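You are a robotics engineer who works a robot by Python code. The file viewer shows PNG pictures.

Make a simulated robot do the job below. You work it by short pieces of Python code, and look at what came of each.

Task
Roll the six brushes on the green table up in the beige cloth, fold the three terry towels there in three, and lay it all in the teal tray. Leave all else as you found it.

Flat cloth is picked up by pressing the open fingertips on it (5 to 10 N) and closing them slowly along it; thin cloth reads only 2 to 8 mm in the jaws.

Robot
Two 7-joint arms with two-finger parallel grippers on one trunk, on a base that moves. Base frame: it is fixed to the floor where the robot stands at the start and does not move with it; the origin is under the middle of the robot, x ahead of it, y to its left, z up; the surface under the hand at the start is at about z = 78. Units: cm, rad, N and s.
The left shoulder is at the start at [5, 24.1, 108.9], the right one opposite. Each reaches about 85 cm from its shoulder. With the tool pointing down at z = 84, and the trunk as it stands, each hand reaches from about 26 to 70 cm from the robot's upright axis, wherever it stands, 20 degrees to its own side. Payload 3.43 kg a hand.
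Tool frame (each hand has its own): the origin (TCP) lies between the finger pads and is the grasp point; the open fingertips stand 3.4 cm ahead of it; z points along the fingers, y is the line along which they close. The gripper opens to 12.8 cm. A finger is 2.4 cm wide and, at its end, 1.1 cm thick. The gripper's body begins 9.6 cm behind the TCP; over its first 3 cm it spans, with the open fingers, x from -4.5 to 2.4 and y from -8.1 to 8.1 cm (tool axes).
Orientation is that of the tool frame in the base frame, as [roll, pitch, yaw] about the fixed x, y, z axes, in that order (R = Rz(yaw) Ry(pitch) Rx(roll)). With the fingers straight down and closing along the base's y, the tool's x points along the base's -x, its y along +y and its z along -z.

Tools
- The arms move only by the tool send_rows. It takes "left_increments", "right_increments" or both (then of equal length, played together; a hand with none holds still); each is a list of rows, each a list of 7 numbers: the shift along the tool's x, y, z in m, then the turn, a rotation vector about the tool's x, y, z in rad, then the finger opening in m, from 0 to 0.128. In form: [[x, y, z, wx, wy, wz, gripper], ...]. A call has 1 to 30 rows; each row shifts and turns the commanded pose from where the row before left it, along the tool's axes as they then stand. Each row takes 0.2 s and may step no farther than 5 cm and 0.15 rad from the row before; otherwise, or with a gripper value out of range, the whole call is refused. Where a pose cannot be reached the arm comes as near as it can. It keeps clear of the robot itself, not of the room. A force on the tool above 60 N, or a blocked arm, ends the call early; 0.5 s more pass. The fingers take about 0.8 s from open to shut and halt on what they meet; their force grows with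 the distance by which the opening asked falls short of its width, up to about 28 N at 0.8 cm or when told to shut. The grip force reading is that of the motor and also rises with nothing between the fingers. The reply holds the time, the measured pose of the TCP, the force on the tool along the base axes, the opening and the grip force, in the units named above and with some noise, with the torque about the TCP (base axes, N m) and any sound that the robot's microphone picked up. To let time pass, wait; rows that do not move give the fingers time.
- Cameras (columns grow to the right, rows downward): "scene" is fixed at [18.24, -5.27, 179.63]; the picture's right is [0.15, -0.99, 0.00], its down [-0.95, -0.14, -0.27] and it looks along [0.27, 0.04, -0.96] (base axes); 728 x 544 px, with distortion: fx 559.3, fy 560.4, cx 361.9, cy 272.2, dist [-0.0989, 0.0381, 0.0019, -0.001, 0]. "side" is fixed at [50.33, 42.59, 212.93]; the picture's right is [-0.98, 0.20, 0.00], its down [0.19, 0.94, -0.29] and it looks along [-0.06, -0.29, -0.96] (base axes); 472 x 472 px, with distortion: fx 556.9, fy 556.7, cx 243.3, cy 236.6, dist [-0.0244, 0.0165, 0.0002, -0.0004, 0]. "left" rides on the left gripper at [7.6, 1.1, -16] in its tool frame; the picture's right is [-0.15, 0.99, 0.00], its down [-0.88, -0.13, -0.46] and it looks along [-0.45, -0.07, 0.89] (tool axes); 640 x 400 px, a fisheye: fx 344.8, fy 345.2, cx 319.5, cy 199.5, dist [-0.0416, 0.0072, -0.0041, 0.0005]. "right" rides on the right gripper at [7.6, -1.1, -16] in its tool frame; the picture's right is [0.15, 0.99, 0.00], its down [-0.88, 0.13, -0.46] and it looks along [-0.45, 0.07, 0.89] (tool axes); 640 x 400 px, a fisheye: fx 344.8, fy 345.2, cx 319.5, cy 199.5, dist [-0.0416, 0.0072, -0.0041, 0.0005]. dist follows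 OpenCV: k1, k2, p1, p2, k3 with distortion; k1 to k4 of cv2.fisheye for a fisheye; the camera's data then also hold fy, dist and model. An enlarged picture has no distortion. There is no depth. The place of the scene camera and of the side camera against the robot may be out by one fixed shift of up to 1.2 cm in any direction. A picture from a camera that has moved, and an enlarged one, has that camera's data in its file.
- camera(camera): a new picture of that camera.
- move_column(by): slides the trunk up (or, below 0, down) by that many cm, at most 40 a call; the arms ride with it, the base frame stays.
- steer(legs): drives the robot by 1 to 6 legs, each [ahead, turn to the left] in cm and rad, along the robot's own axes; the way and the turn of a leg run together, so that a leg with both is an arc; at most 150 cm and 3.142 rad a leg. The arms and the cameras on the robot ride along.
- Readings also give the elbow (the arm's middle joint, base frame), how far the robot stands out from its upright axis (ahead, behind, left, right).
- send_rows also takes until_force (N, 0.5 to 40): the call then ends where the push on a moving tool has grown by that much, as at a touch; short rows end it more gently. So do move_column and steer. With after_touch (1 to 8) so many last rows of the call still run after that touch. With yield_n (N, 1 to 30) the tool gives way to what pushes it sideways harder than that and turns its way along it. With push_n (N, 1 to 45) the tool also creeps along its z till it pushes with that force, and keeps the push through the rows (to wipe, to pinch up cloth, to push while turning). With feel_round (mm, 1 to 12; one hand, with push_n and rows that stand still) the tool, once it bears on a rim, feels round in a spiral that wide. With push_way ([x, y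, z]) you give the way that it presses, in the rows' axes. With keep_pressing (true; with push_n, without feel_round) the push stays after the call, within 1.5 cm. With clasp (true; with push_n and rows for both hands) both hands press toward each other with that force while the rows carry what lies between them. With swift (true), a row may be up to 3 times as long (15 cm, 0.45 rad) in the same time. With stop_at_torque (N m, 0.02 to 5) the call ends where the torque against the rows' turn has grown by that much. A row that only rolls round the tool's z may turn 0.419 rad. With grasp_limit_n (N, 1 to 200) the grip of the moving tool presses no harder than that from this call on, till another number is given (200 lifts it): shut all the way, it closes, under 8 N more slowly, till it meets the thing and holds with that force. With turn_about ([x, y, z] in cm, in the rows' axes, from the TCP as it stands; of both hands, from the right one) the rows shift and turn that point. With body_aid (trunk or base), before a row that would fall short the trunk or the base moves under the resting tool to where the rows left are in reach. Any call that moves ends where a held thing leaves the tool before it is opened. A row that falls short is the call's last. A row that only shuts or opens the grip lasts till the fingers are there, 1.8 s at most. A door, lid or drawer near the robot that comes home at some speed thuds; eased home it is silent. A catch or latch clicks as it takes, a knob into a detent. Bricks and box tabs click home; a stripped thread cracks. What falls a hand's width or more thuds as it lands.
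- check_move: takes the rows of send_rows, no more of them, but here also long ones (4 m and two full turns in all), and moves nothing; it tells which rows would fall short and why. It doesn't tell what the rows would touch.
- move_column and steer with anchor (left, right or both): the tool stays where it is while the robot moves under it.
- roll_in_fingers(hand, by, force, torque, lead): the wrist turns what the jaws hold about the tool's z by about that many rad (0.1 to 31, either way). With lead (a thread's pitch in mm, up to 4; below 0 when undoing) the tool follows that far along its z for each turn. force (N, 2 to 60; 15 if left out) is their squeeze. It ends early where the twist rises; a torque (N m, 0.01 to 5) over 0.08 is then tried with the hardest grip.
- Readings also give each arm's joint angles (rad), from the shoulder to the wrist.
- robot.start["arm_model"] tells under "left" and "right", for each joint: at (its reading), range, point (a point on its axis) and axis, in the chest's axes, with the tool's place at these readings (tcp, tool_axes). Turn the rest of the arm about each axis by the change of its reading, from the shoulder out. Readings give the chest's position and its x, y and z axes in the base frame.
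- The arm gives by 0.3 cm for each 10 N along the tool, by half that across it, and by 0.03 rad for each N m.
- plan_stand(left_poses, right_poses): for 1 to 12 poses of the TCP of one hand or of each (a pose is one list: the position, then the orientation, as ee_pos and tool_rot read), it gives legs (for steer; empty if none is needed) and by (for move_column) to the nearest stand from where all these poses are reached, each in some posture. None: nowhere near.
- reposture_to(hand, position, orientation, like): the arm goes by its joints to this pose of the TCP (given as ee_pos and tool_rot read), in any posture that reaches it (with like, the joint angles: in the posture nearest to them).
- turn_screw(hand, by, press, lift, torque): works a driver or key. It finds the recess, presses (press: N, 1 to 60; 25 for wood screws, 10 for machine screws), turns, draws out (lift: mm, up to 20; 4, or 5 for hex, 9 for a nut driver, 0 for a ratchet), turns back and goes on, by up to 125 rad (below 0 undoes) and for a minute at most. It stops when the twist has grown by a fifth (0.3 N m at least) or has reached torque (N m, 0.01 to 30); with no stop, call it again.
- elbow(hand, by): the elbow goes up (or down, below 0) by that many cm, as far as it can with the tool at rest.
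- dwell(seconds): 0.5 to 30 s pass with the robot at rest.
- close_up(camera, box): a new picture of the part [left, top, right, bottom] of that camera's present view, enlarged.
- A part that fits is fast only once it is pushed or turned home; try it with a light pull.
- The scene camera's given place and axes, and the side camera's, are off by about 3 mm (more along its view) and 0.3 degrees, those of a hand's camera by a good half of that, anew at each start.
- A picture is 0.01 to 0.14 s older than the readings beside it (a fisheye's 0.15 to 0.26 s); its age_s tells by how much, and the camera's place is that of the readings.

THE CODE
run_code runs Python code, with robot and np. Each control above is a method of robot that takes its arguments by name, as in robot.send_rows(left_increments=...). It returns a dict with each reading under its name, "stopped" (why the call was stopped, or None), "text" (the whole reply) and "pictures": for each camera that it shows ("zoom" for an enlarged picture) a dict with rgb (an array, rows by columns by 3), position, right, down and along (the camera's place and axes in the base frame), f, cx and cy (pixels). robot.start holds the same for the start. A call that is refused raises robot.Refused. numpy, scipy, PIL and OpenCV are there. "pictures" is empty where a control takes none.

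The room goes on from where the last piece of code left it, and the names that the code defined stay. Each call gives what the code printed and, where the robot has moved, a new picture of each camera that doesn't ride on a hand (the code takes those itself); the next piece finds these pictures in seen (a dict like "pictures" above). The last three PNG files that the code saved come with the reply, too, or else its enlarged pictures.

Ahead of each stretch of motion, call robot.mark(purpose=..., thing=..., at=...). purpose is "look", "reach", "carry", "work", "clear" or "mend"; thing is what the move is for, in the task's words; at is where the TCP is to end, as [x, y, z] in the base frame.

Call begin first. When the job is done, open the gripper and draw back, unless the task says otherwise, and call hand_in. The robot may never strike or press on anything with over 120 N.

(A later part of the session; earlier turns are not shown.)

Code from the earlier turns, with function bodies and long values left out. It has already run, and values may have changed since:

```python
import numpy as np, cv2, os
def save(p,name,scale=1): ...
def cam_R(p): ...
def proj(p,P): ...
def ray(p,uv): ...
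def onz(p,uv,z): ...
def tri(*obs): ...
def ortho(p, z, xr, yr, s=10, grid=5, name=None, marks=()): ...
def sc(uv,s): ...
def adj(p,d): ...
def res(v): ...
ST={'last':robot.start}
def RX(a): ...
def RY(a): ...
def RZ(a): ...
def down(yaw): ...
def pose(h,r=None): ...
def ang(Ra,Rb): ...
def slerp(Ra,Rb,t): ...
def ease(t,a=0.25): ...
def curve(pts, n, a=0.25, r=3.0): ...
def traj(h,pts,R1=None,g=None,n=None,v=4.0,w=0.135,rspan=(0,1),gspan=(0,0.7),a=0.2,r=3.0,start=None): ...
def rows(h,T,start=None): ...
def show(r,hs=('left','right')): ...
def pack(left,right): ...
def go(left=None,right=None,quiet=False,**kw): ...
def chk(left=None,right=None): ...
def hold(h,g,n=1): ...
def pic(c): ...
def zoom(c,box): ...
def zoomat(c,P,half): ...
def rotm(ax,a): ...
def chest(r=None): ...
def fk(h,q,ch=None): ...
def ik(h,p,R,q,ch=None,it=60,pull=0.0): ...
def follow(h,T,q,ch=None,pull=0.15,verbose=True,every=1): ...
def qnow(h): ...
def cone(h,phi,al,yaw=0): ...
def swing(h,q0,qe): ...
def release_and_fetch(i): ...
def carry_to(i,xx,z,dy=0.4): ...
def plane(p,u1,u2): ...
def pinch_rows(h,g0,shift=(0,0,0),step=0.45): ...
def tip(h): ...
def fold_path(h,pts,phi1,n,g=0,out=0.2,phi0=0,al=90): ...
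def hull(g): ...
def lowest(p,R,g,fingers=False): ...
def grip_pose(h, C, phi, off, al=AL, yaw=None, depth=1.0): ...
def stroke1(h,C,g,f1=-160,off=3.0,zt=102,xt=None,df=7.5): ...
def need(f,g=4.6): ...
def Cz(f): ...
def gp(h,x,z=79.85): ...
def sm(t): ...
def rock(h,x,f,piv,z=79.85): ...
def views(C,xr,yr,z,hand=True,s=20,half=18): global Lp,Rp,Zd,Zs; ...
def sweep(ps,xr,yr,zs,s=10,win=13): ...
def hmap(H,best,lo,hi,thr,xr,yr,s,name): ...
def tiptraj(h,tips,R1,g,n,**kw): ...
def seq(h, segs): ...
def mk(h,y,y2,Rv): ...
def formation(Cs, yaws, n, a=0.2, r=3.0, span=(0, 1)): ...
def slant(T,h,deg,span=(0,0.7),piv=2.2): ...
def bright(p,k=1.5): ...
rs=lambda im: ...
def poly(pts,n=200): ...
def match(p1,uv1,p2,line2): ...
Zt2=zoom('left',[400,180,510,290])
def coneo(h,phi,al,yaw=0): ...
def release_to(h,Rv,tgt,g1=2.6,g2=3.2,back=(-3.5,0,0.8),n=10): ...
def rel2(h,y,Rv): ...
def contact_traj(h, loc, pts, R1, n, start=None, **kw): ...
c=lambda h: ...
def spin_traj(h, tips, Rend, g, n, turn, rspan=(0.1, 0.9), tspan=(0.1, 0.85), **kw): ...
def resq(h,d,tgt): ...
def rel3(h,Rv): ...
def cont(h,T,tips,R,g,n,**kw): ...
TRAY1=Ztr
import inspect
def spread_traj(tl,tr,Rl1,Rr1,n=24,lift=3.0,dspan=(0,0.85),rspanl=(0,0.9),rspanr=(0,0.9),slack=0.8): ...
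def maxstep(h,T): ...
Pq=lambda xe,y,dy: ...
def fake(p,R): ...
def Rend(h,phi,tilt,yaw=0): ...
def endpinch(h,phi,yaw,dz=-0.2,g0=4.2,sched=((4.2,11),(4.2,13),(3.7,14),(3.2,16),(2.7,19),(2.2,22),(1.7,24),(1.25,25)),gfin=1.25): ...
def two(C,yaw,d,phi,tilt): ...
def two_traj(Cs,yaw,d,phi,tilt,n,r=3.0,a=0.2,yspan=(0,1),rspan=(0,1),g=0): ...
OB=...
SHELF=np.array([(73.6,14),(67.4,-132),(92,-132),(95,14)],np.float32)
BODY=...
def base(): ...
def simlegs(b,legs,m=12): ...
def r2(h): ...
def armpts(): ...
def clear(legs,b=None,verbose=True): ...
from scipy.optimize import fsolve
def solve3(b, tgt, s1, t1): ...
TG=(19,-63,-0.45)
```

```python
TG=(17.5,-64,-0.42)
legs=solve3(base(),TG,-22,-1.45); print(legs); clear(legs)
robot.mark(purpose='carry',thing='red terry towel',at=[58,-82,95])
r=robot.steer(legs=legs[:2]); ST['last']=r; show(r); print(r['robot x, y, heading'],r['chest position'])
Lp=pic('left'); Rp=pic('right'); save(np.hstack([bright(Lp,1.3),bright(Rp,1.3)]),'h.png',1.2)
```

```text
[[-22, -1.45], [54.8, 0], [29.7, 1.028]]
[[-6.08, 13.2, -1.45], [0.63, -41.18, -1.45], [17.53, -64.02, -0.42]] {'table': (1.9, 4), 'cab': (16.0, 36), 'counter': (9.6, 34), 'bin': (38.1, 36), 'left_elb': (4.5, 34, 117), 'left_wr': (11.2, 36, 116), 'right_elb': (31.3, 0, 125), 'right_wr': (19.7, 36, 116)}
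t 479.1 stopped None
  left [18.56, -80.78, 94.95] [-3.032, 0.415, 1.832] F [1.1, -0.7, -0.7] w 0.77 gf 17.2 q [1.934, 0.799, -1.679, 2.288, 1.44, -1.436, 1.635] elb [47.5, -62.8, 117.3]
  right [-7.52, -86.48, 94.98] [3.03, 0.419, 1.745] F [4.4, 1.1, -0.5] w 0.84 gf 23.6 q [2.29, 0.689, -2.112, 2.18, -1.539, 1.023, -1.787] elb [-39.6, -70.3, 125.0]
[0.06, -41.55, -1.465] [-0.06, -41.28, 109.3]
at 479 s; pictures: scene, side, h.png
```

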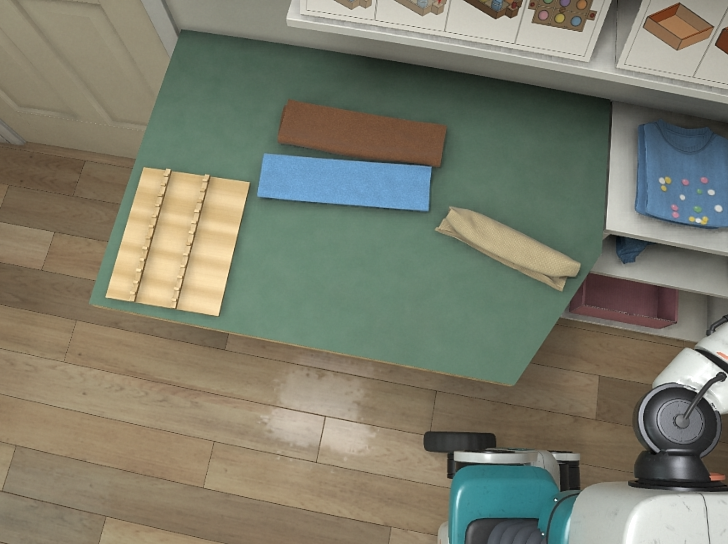

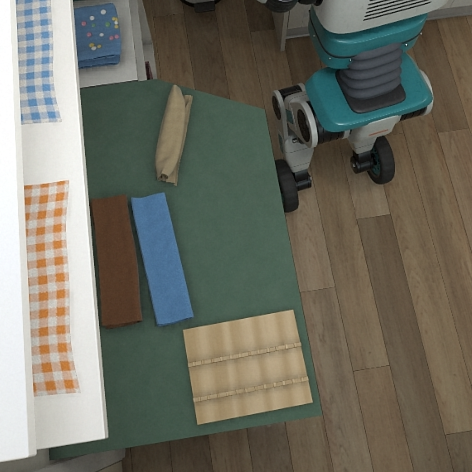

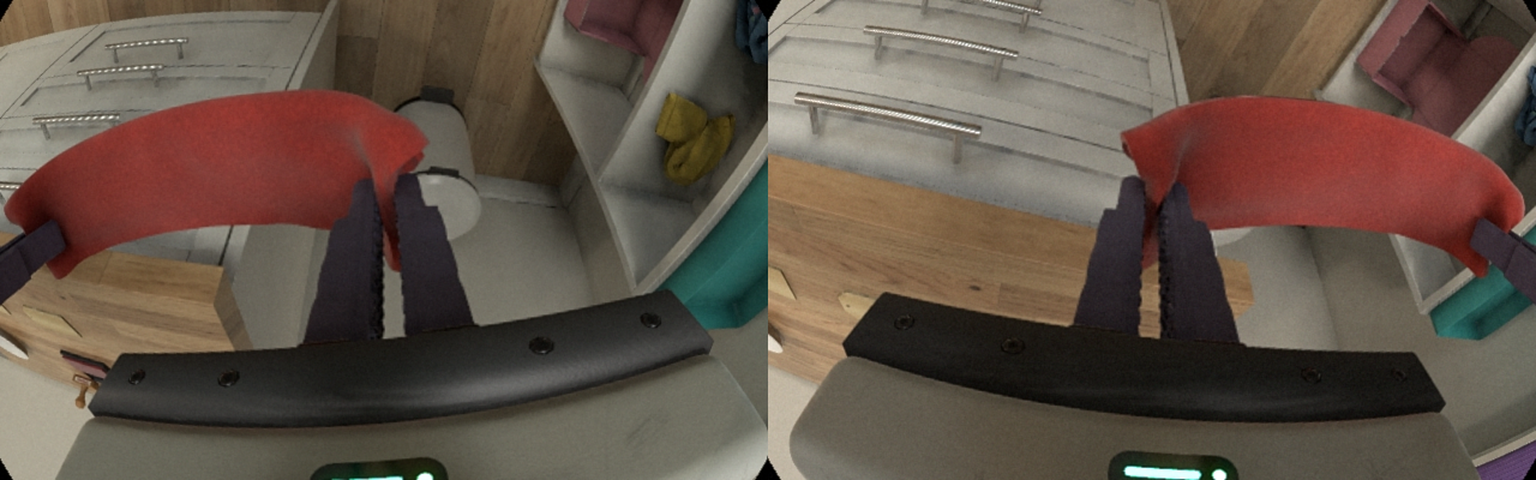

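```python
Z=zoom('left',[230,80,410,260]); Z2=zoom('right',[230,80,410,260]); save(np.hstack([bright(Z,1.6),bright(Z2,1.6)]),'z1.png')
Z3=zoom('left',[0,130,120,250]); Z4=zoom('right',[520,130,640,250]); save(np.hstack([bright(Z3,1.6),bright(Z4,1.6)]),'z2.png')
print(tri((Lp,(222/1.2,266/1.2)),(Rp,((1247-768)/1.2,260/1.2))))
print(tri((Lp,(215/1.2,292/1.2)),(Rp,((1254-768)/1.2,296/1.2))))
save(np.hstack([bright(Lp,1.5)[150:330,100:300],bright(Rp,1.5)[150:330,300:500]]),'z3.png',3)
```

```text
(array([  5.26, -96.72,  87.11]), array([0.16, 0.16]))
(array([  5.4 , -96.82,  90.14]), array([0.17, 0.17]))
at 479 s; pictures: z1.png, z2.png, z3.png
```

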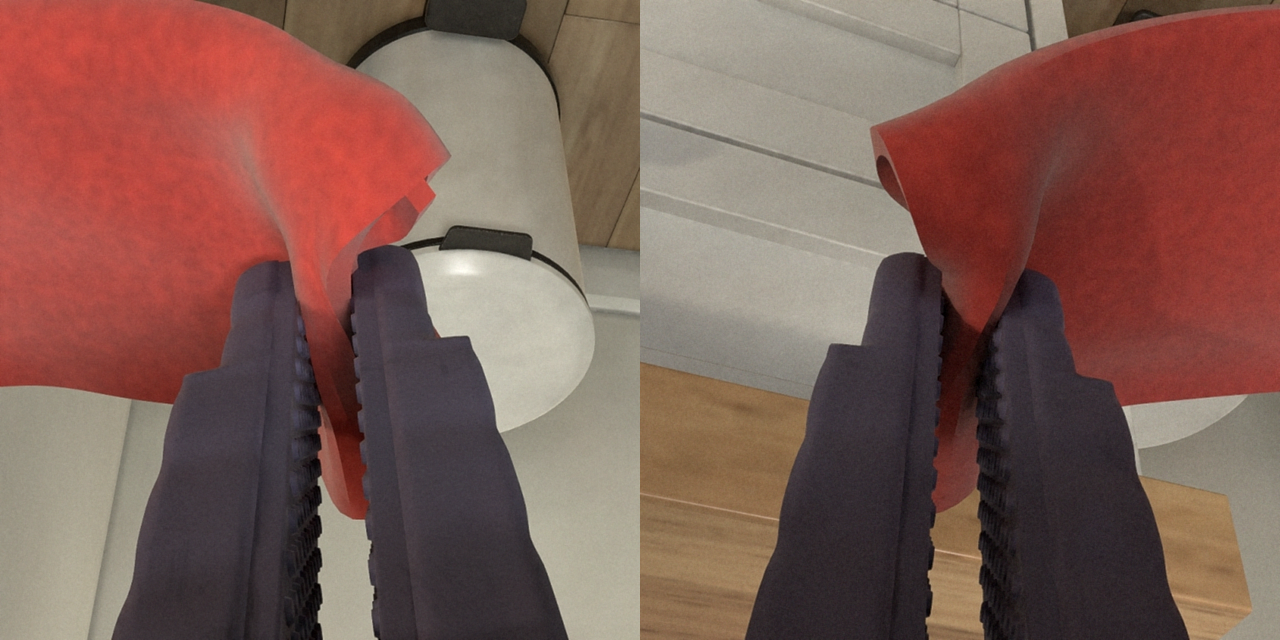

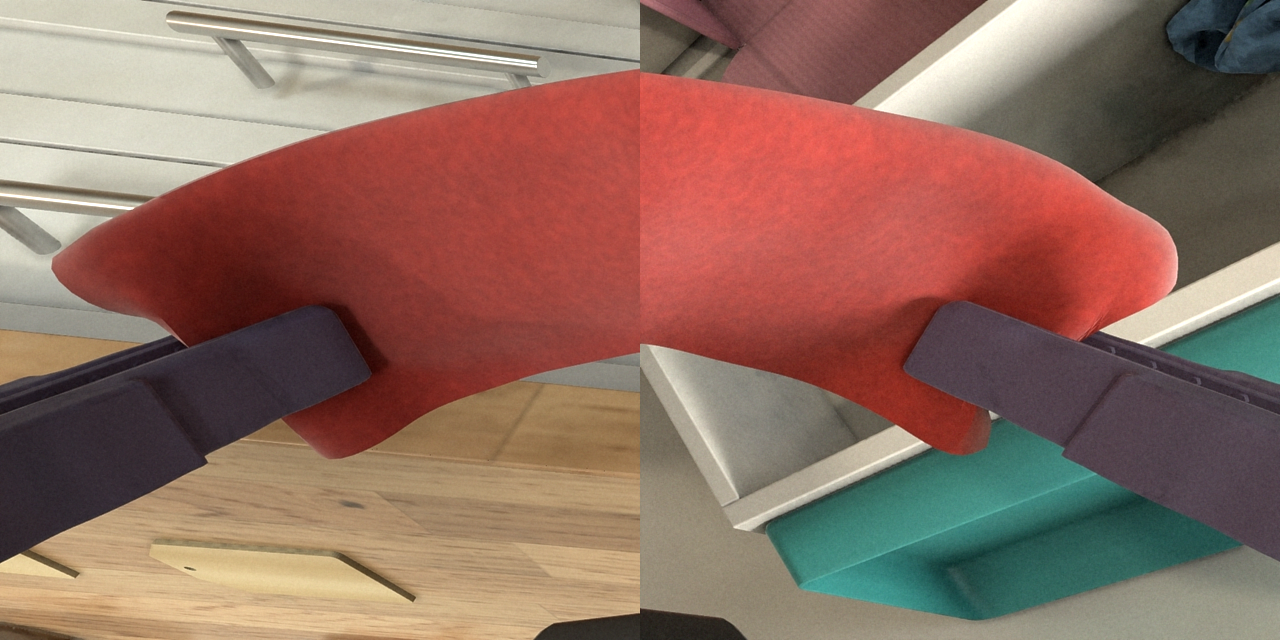

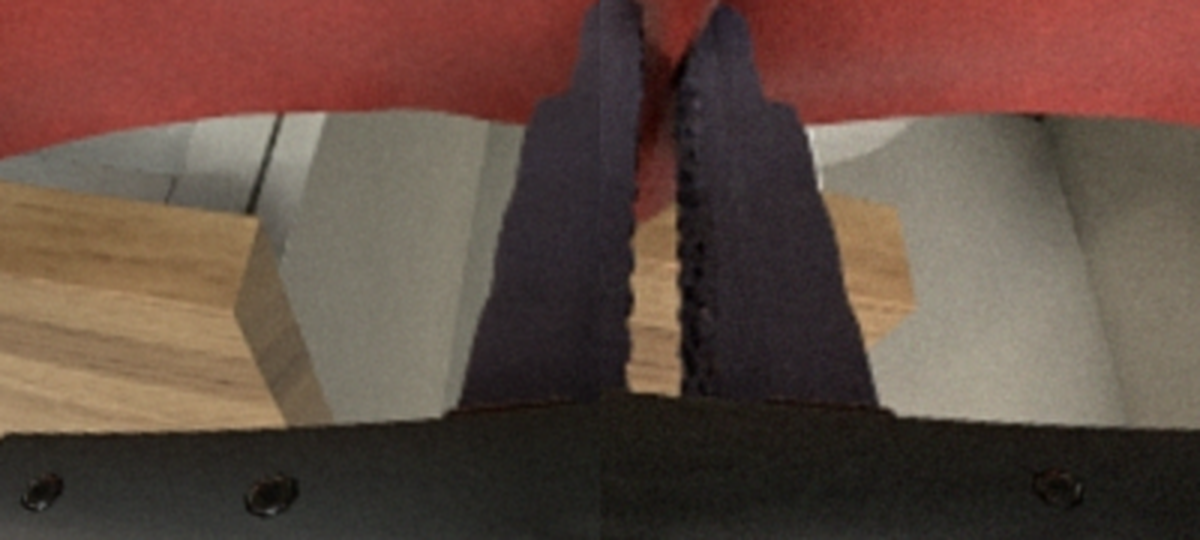

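```python
OB['counter']=np.array([(5.5,-96),(3,-160),(-150,-160),(-150,-89)],np.float32)
b=base(); t3=TG[2]-b[2]
best=min(((np.linalg.norm(simlegs(b,[[s,t3]],m=1)[-1][:2]-np.array(TG[:2])),s) for s in np.arange(24,36,0.2)))
legs3=[[round(float(best[1]),1),round(float(t3),3)]]; print(best,legs3); clear(legs3)
a0,b0=tip('left'),tip('right'); v=a0-b0; y0=np.degrees(np.arctan2(-v[0],v[1]))
TL,TR=two_traj([(a0+b0)/2+(0,0,5)],y0,25.7,-24,6,4,a=0.25)
r=chk(TL,TR)
if r['text'].startswith('every'):
    robot.mark(purpose='carry',thing='red terry towel',at=[61,-70,100])
    go(TL,TR,quiet=True)
    r=robot.steer(legs=legs3); ST['last']=r; show(r); print(r['robot x, y, heading'],r['chest position'])
    Lp=pic('left'); Rp=pic('right'); save(np.vstack([bright(Lp,1.3),bright(Rp,1.3)]),'h.png',1.7)
    LT,RT=Lp,Rp
```

```text
(np.float64(0.9154245705582179), np.float64(29.79999999999998)) [[29.8, 1.045]]
[[16.79, -64.58, -0.42]] {'table': (11.0, 12), 'cab': (16.7, 12), 'counter': (9.0, 10), 'bin': (37.6, 12), 'left_elb': (5.5, 10, 117), 'left_wr': (12.2, 12, 116), 'right_elb': (39.9, 12, 125), 'right_wr': (20.6, 12, 116)}
every row is in reach
t 483.7 stopped None
  left [60.17, -68.07, 99.95] [-3.028, 0.415, 2.876] F [-0.4, 0.4, 1.0] w 0.77 gf 17.4 q [2.012, 0.787, -1.585, 2.229, 1.583, -1.51, 1.578] elb [58.6, -33.9, 119.2]
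  right [52.2, -93.17, 99.91] [3.03, 0.417, 2.789] F [0.2, 2.3, 0.6] w 0.8 gf 23.0 q [2.354, 0.7, -2.023, 2.121, -1.391, 1.122, -1.878] elb [20.8, -112.7, 126.2]
[16.56, -64.35, -0.417] [16.75, -64.24, 109.3]
at 484 s; pictures: scene, side, h.png
```

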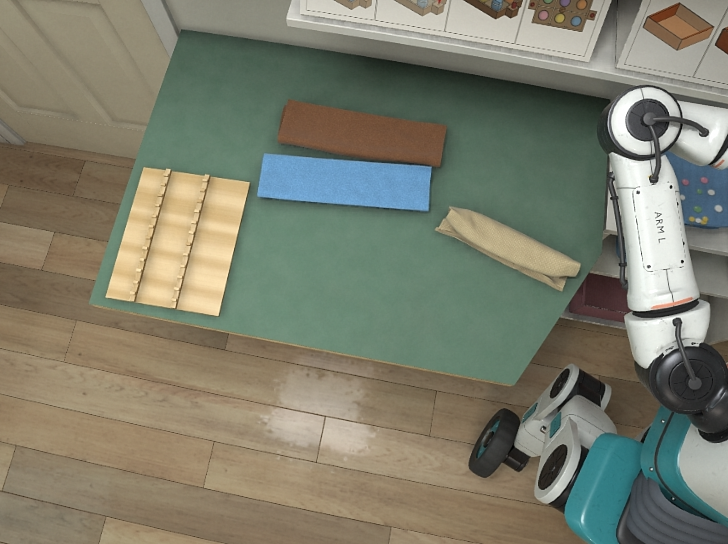

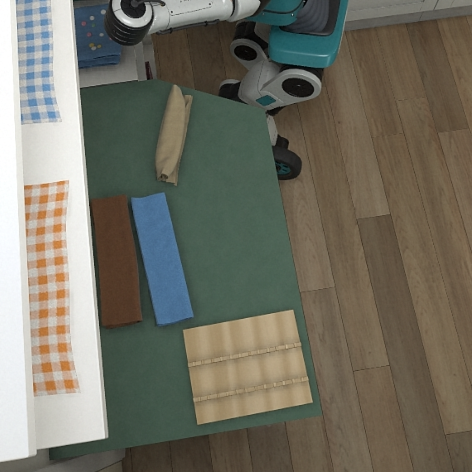

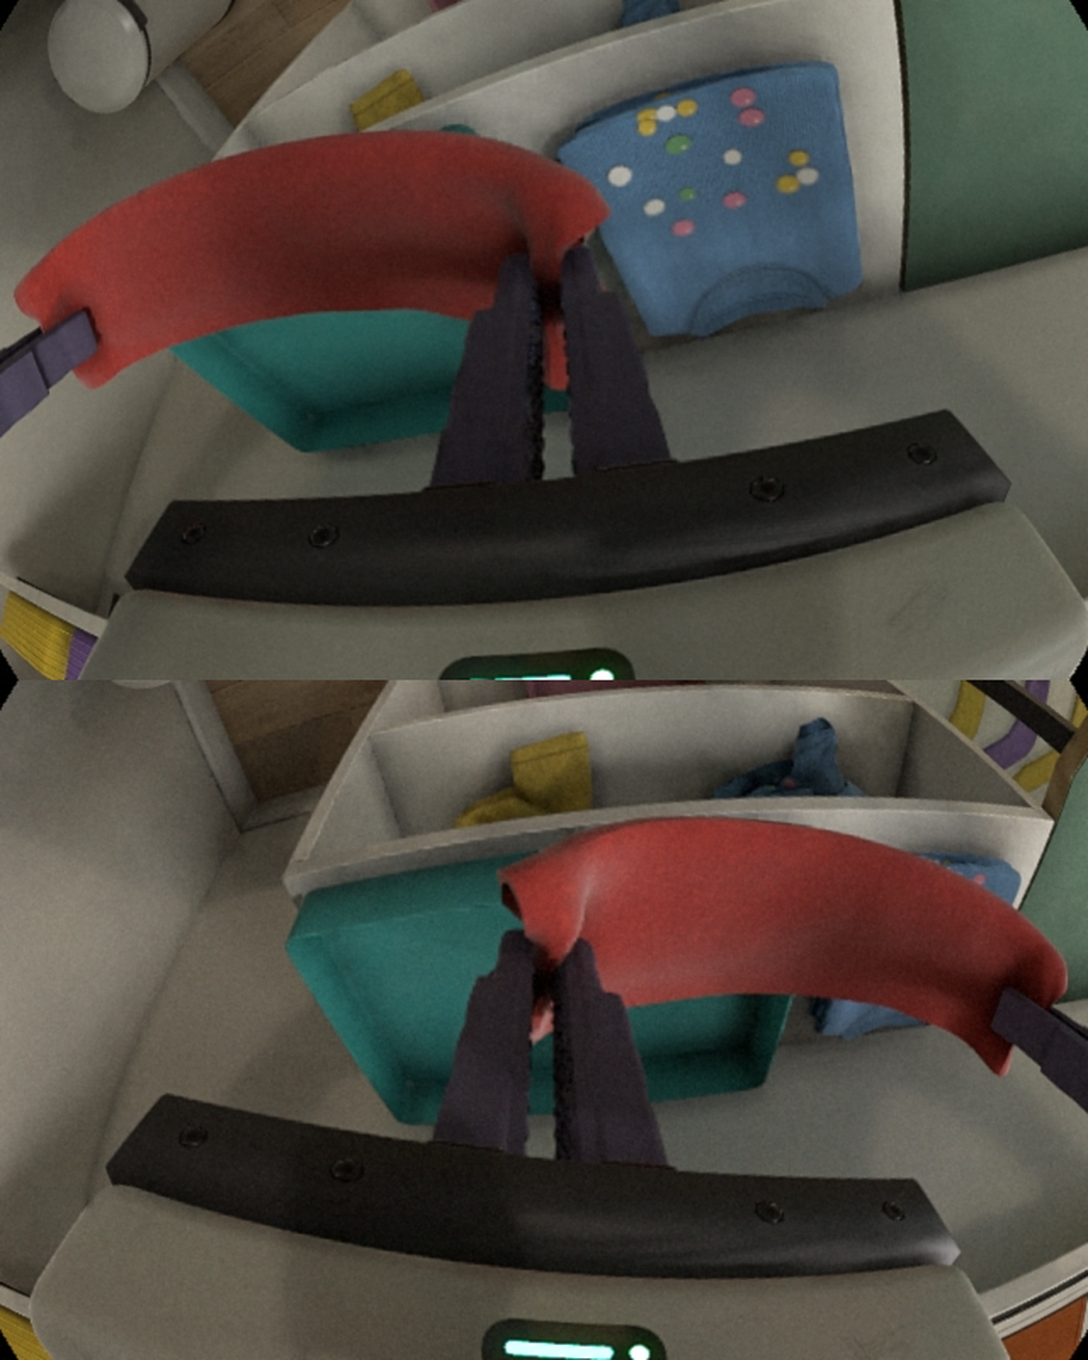

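```python
k=1.7
print('far-right',tri((LT,(301/k,451/k)),(RT,(401/k,442/k)),(TRAY1,(553/1.5,884/1.5))))
print('near-right',tri((RT,(288/k,265/k)),(TRAY1,(283/1.5,655/1.5))))
print('far-left',tri((RT,(766/k,403/k)),(TRAY1,(808/1.5,896/1.5)),(Zt2,(622/1.2,242/1.2))))
print('near-left',tri((TRAY1,(640/1.5,662/1.5)),(Zt2,(128/1.2,357/1.2))))
xr,yr=(56,96),(-122,-72)
for P in (LT,RT,TRAY1,Zt2): P['rgbb']=P['rgb']
B=lambda P,k=1.6: dict(P,rgb=bright(P,k))
z=82.3
save(np.vstack([np.hstack([ortho(B(LT),z,xr,yr,s=14,grid=2),ortho(B(RT),z,xr,yr,s=14,grid=2)]),np.hstack([ortho(B(TRAY1),z,xr,yr,s=14,grid=2),ortho(B(Zt2,1.2),z,xr,yr,s=14,grid=2)])]),'o1.png')
for z in (109.5,): 
    print('shelf lower edge',onz(RT,(1088/k,(1268-680)/k),z),onz(RT,(990/k,(1308-680)/k),z),onz(RT,(30/k,(1295-680)/k),z),onz(LT,(105/k,620/k),z))
```

```text
far-right (array([  87.93, -113.4 ,   83.11]), array([0.24, 0.25, 0.15]))
near-right (array([  62.04, -112.24,   82.8 ]), array([0.06, 0.06]))
far-left (array([ 89.13, -76.22,  83.72]), array([0.51, 0.33, 0.73]))
near-left (array([ 63.11, -75.67,  83.69]), array([0.14, 0.14]))
shelf lower edge [ -20.27833045 -146.23554282  109.5       ] [-170.16884215 -226.11081151  109.5       ] [  69.57082213 -142.73547389  109.5       ] [  95.88032713 -176.56265518  109.5       ]
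at 484 s; pictures: o1.png
```

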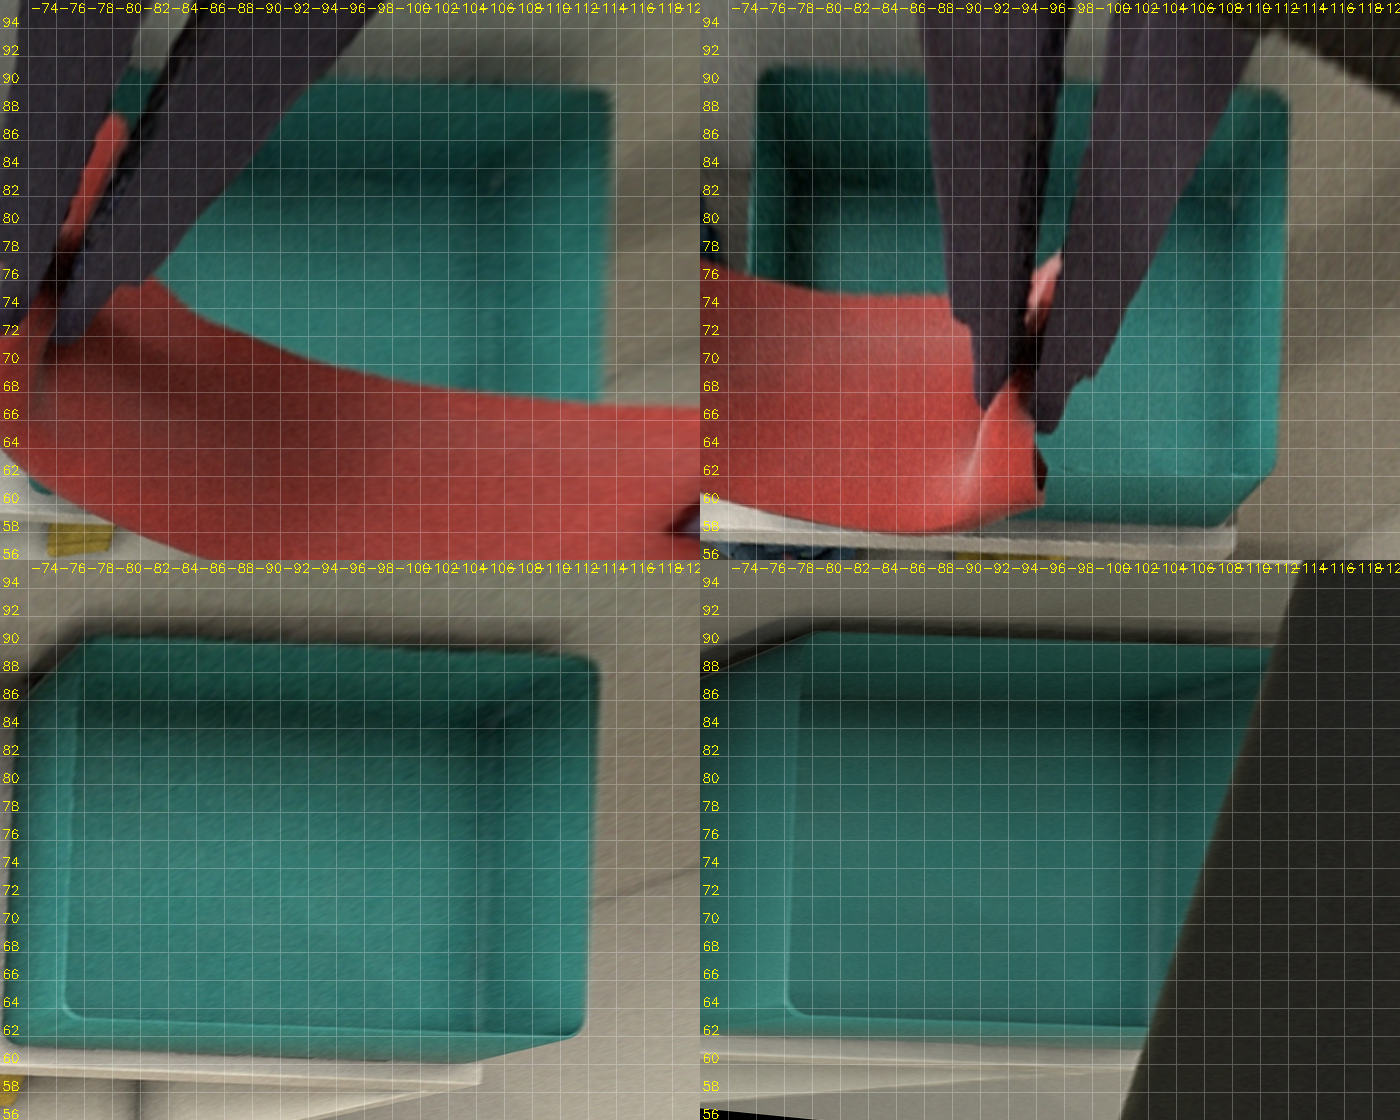

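```python
from scipy.optimize import least_squares
E=[(LT,'f',[(330,78),(600,90)]),(LT,'r',[(612,110),(603,395)]),
(RT,'f',[(80,67),(220,72),(560,90)]),(RT,'r',[(590,110),(577,460)]),(RT,'l',[(57,80),(47,270)]),(RT,'n',[(400,469),(550,476)]),
(TRAY1,'f',[(100,77),(570,97)]),(TRAY1,'r',[(600,130),(586,460)]),(TRAY1,'l',[(78,100),(64,440)]),(TRAY1,'n',[(90,458),(560,475)]),
(Zt2,'f',[(130,72),(570,88)]),(Zt2,'l',[(100,90),(87,440)]),(Zt2,'n',[(110,456),(440,467)])]
def resid(v,wts=None):
    cx,cy,w,l,yw,z=v; out=[]
    for P,e,pts in E:
        c=np.array(P['position'])
        for u,r_ in pts:
            X=np.array([96-r_/14,-72-u/14,82.3]); X=c+(X-c)*(z-c[2])/(82.3-c[2]); q=r2(-yw)@(X[:2]-(cx,cy))
            d={'f':q[0]-w/2,'n':q[0]+w/2,'l':q[1]-l/2,'r':q[1]+l/2}[e]
            out.append(d*(1 if P is RT or P is LT else 0.5))
    return out
f=least_squares(resid,[76,-95,26,36,-0.03,83]); print(f.x.round(3),np.degrees(f.x[4])); print(np.round(f.fun,2))
Zr=zoom('right',[150,70,330,280]); save(bright(Zr,1.8),'z1.png',1.3)
Zl=zoom('left',[80,150,290,290]); save(bright(Zl,2),'z2.png',1.3)
```

```text
[ 7.5286e+01 -9.4533e+01  2.6610e+01  3.6800e+01 -4.3000e-02  8.3459e+01] -2.485498776878925
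[ 0.12  0.1  -0.12 -0.35 -0.2  -0.13 -0.35  0.2   0.05 -0.    0.12 -0.18
 -0.21  0.05  0.07  0.22  0.21  0.09  0.06  0.04  0.16  0.35  0.46 -0.15
 -0.23  0.22  0.34]
at 484 s; pictures: z1.png, z2.png
```

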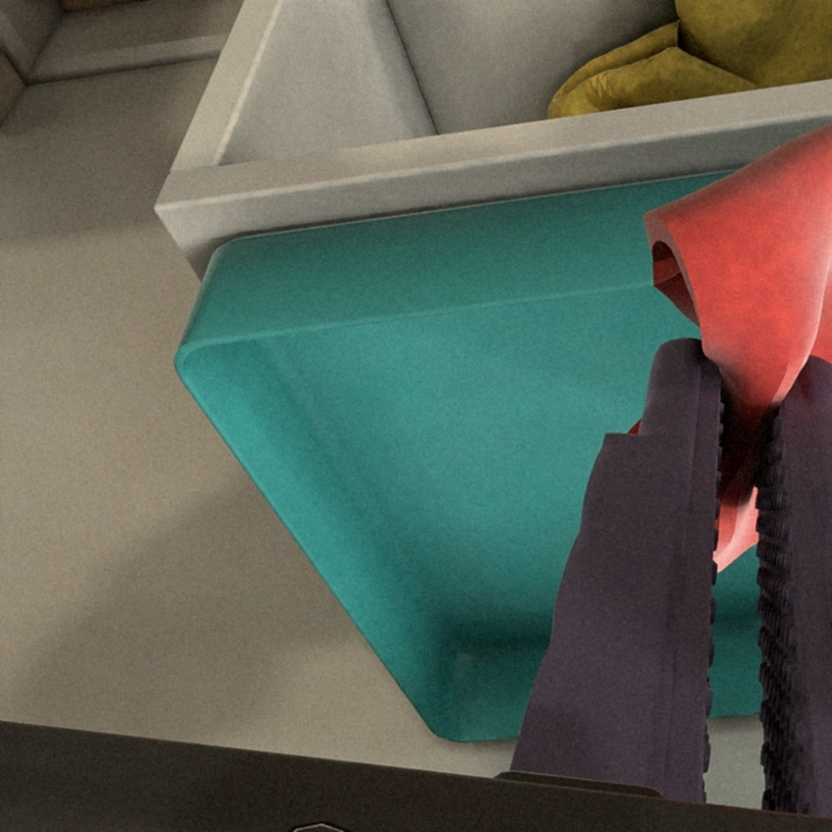

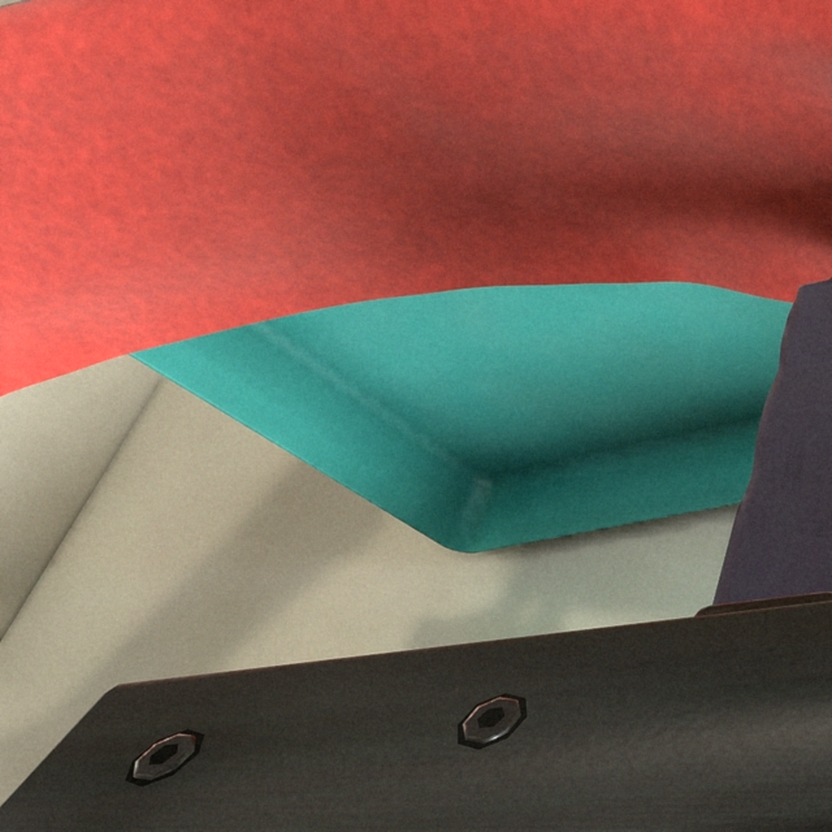

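```python
TC=np.array([75.3,-94.55]); TYAW=-2.5
def tq(X): return np.r_[r2(-np.radians(TYAW))@(np.array(X[:2])-TC),X[2]].round(2)
X,e=tri((Zr,(460/1.3,645/1.3)),(Zl,(490/1.3,478/1.3))); print('floor corner',X,e,tq(X))
for z in (77.5,78,78.5): print(z,tq(onz(Zr,(370/1.3,218/1.3),z)),tq(onz(Zr,(156/1.3,209/1.3),z)))
X,e=tri((Zr,(156/1.3,209/1.3)),(TRAY1,(289/1.5,605/1.5))); print('cab corner',X,e)
# shelf front edge: planes from two views
def line_from(obs):
    N=[];d=[]
    for P,u,v in obs:
        n=np.cross(ray(P,u),ray(P,v)); n/=np.linalg.norm(n); N.append(n); d.append(n@np.array(P['position']))
    N=np.array(N); d=np.array(d); out=[]
    for y in (-75,-95,-115):
        s=np.linalg.lstsq(N[:,[0,2]],d-N[:,1]*y,rcond=None)[0]; out.append((round(s[0],1),y,round(s[1],1)))
    return out
Za=zoom('right',[520,320,640,400]); Zb=zoom('left',[0,320,100,400])
save(np.hstack([bright(Za,1.5),bright(Zb,1.5)]),'z1.png')
```

```text
floor corner [  87.91 -112.88   78.05] [0.29 0.29] [ 13.4  -17.76  78.05]
77.5 [-12.95 -12.56  77.5 ] [-14.44 -19.43  77.5 ]
78 [-13.3  -12.34  78.  ] [-14.77 -19.12  78.  ]
78.5 [-13.65 -12.13  78.5 ] [-15.1 -18.8  78.5]
cab corner [  60.32 -113.62   77.2 ] [0.1 0.1]
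at 484 s; pictures: z1.png
```

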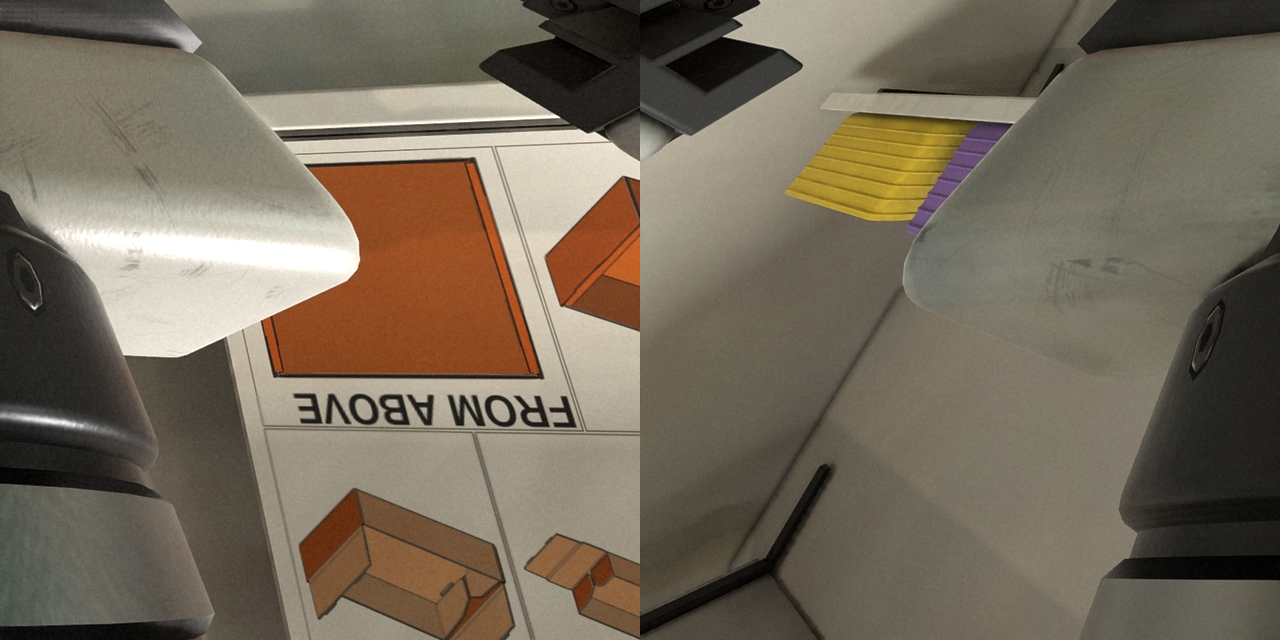

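```python
def TW(u,v,z): return np.r_[TC+r2(np.radians(TYAW))@np.array([u,v]),z]
def shelf_d(P):
    dx=(73+0.0437*P[1])-P[0]; dz=109.3-P[2]
    return max(dx,dz) if min(dx,dz)<=0 else float(np.hypot(dx,dz))
def toolclear(p,R):
    d=[shelf_d(p-23.6*R[:,2])-6]+[shelf_d(p-s*R[:,2])-4.7 for s in (14,17,20)]
    d+=[shelf_d(p+R@np.array([x,y,z])) for x in (-4.5,2.4) for y in (-8.1,8.1) for z in (-9.6,-14)]+[shelf_d(p+R@np.array([9.5,0,-16]))-2]
    return min(d)
def pathclear(T): return round(min(toolclear(p,R) for p,R,g in T),1)
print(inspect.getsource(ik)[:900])
TL,TR=two_traj([(62,-91,94.5),TW(-6,0,90.5),TW(3,0,86.3),TW(4.9,0,84),TW(4.9,0,80.4)],TYAW,26.0,-43,0,20,r=3,yspan=(0,0.55),rspan=(0.05,0.65))
# widen as the strip settles
def widen(TL,TR,dd,z0,z1):
    oL=[];oR=[]
    for (p,R,g),(q,Q,h) in zip(TL,TR):
        z=(p+3.4*R[:,2])[2]; t=np.clip((z0-z)/(z0-z1),0,1); u=p-q; u[2]=0; u/=np.linalg.norm(u)
        oL.append((p+u*dd/2*t,R,g)); oR.append((q-u*dd/2*t,Q,h))
    return oL,oR
TL,TR=widen(TL,TR,0.8,85,80.4)
print(pathclear(TL),pathclear(TR),maxstep('left',TL),maxstep('right',TR))
for (p,R,g),(q,Q,_) in list(zip(TL,TR))[::2]: print(tq(p+3.4*R[:,2]),tq(q+3.4*Q[:,2]),round(toolclear(p,R),1),round(toolclear(q,Q),1))
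r=chk(TL,TR)
```

```text
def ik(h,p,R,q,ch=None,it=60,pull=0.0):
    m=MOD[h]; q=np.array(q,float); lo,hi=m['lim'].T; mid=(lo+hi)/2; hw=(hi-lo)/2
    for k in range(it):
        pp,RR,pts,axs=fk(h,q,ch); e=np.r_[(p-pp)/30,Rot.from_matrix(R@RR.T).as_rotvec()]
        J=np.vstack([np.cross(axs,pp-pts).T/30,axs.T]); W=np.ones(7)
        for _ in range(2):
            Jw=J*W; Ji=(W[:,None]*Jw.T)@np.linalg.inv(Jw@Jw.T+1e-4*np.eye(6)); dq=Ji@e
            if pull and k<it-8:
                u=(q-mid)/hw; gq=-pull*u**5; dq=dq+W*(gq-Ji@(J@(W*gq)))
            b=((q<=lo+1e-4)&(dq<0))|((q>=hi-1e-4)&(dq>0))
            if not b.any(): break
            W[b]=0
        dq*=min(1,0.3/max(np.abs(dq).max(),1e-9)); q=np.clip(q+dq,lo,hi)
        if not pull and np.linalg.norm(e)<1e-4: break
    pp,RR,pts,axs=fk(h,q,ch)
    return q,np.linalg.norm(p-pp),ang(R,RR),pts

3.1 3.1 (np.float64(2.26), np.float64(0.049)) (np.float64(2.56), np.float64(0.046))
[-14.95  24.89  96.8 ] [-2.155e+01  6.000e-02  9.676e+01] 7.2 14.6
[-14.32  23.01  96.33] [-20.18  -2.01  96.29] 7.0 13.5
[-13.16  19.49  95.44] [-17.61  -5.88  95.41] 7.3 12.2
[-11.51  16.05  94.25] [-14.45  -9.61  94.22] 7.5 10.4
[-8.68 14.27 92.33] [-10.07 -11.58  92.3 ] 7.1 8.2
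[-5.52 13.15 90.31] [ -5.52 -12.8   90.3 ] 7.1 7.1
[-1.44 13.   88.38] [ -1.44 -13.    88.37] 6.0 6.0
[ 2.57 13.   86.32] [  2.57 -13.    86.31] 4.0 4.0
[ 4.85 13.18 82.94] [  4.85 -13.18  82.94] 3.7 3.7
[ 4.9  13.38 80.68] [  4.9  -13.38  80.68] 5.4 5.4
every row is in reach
at 484 s; pictures: scene, side
```

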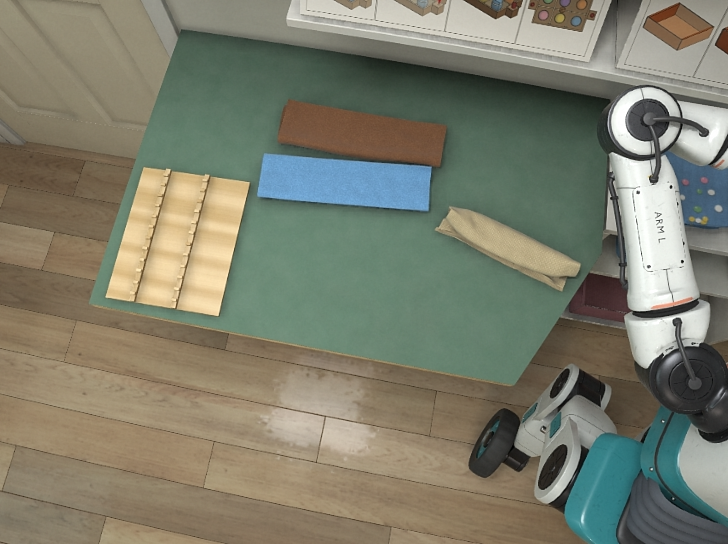

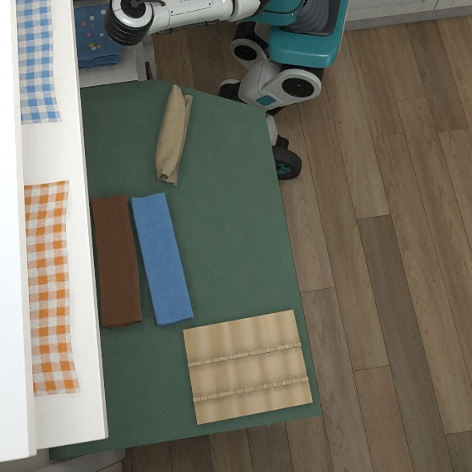

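```python
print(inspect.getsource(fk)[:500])
for pull in (0.0,0.15):
    follow('left',TL,qnow('left'),every=4,pull=pull)
follow('right',TR,qnow('right'),every=5,pull=0.0)
```

```text
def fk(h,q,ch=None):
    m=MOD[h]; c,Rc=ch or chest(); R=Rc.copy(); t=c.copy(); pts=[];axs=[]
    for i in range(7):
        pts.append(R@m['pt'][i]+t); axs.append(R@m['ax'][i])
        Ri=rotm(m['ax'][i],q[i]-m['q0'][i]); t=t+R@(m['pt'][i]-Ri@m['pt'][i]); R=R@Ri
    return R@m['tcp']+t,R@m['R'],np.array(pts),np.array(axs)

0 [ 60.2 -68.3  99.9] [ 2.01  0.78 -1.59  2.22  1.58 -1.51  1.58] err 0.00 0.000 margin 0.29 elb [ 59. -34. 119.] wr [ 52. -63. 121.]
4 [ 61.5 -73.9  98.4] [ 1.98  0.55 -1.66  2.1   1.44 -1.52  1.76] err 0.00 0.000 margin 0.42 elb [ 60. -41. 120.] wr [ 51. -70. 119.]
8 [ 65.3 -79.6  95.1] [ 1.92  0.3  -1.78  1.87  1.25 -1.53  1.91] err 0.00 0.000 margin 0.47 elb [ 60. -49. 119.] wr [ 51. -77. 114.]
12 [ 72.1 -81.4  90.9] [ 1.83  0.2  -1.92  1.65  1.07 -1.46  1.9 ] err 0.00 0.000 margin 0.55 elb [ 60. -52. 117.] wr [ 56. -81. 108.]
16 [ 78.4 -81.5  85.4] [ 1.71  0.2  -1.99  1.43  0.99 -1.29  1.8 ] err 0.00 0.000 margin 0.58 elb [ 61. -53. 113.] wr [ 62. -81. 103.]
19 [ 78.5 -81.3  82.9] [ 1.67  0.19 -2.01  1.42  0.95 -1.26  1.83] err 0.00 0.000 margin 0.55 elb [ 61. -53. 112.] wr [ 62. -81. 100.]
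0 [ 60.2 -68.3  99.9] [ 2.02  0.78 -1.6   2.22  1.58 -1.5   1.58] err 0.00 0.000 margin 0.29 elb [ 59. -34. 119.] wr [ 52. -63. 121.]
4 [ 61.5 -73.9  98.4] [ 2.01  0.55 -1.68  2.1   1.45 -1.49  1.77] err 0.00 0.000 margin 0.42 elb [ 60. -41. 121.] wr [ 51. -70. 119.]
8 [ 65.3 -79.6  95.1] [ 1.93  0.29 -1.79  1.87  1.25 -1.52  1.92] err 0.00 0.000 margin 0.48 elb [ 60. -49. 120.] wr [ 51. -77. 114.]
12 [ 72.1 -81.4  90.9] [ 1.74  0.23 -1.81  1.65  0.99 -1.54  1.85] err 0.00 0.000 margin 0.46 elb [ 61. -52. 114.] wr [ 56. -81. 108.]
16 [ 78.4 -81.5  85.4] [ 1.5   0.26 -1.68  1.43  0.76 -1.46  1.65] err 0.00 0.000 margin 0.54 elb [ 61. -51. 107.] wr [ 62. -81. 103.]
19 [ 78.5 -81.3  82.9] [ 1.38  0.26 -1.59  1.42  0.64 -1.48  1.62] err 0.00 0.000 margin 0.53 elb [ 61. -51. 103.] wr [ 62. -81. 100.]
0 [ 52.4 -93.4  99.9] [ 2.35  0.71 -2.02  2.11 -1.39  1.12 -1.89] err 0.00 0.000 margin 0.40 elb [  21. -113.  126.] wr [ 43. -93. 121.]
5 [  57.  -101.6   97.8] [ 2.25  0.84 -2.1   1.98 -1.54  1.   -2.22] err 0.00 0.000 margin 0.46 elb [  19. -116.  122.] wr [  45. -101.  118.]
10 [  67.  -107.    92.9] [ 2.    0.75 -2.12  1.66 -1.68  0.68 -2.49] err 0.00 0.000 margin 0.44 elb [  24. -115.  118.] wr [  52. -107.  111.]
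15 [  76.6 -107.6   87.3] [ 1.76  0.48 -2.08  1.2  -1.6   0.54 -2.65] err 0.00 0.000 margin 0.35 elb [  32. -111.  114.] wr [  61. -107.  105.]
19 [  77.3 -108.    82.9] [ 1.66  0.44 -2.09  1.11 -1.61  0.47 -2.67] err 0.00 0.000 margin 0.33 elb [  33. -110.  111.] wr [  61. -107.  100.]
at 484 s; pictures: none, as the robot has not moved
```

```python
robot.mark(purpose='carry',thing='red terry towel',at=list(np.round(TL[-1][0],1)))
r=go(TL,TR)
def trayview(z,name='o1.png',k=1.7):
    global Lp,Rp
    Lp=pic('left'); Rp=pic('right'); xr,yr=(58,94),(-118,-72)
    save(np.hstack([ortho(B(Lp,k),z,xr,yr,s=15,grid=2),ortho(B(Rp,k),z,xr,yr,s=15,grid=2)]),name)
    save(np.vstack([bright(Lp,k),bright(Rp,k)]),'h.png',1.7)
trayview(79.3)
```

```text
t 488.2 stopped None
  left [78.5, -81.28, 82.95] [-3.131, 0.756, 3.103] F [0.2, -1.7, 2.7] w 0.73 gf 17.1 q [1.662, 0.199, -2.0, 1.426, 0.929, -1.267, 1.834] elb [60.9, -52.6, 111.3]
  right [77.32, -107.99, 82.93] [3.14, 0.754, 3.1] F [2.8, 7.3, 0.9] w 0.8 gf 21.7 q [1.653, 0.443, -2.07, 1.117, -1.625, 0.475, -2.67] elb [33.2, -110.6, 110.7]
  NOTE ["left joints allow a turn about the tool's z of: [4.887, -2.269]", "right joints allow a turn about the tool's z of: [5.76, -0.349]"]
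at 488 s; pictures: scene, side, o1.png, h.png
```

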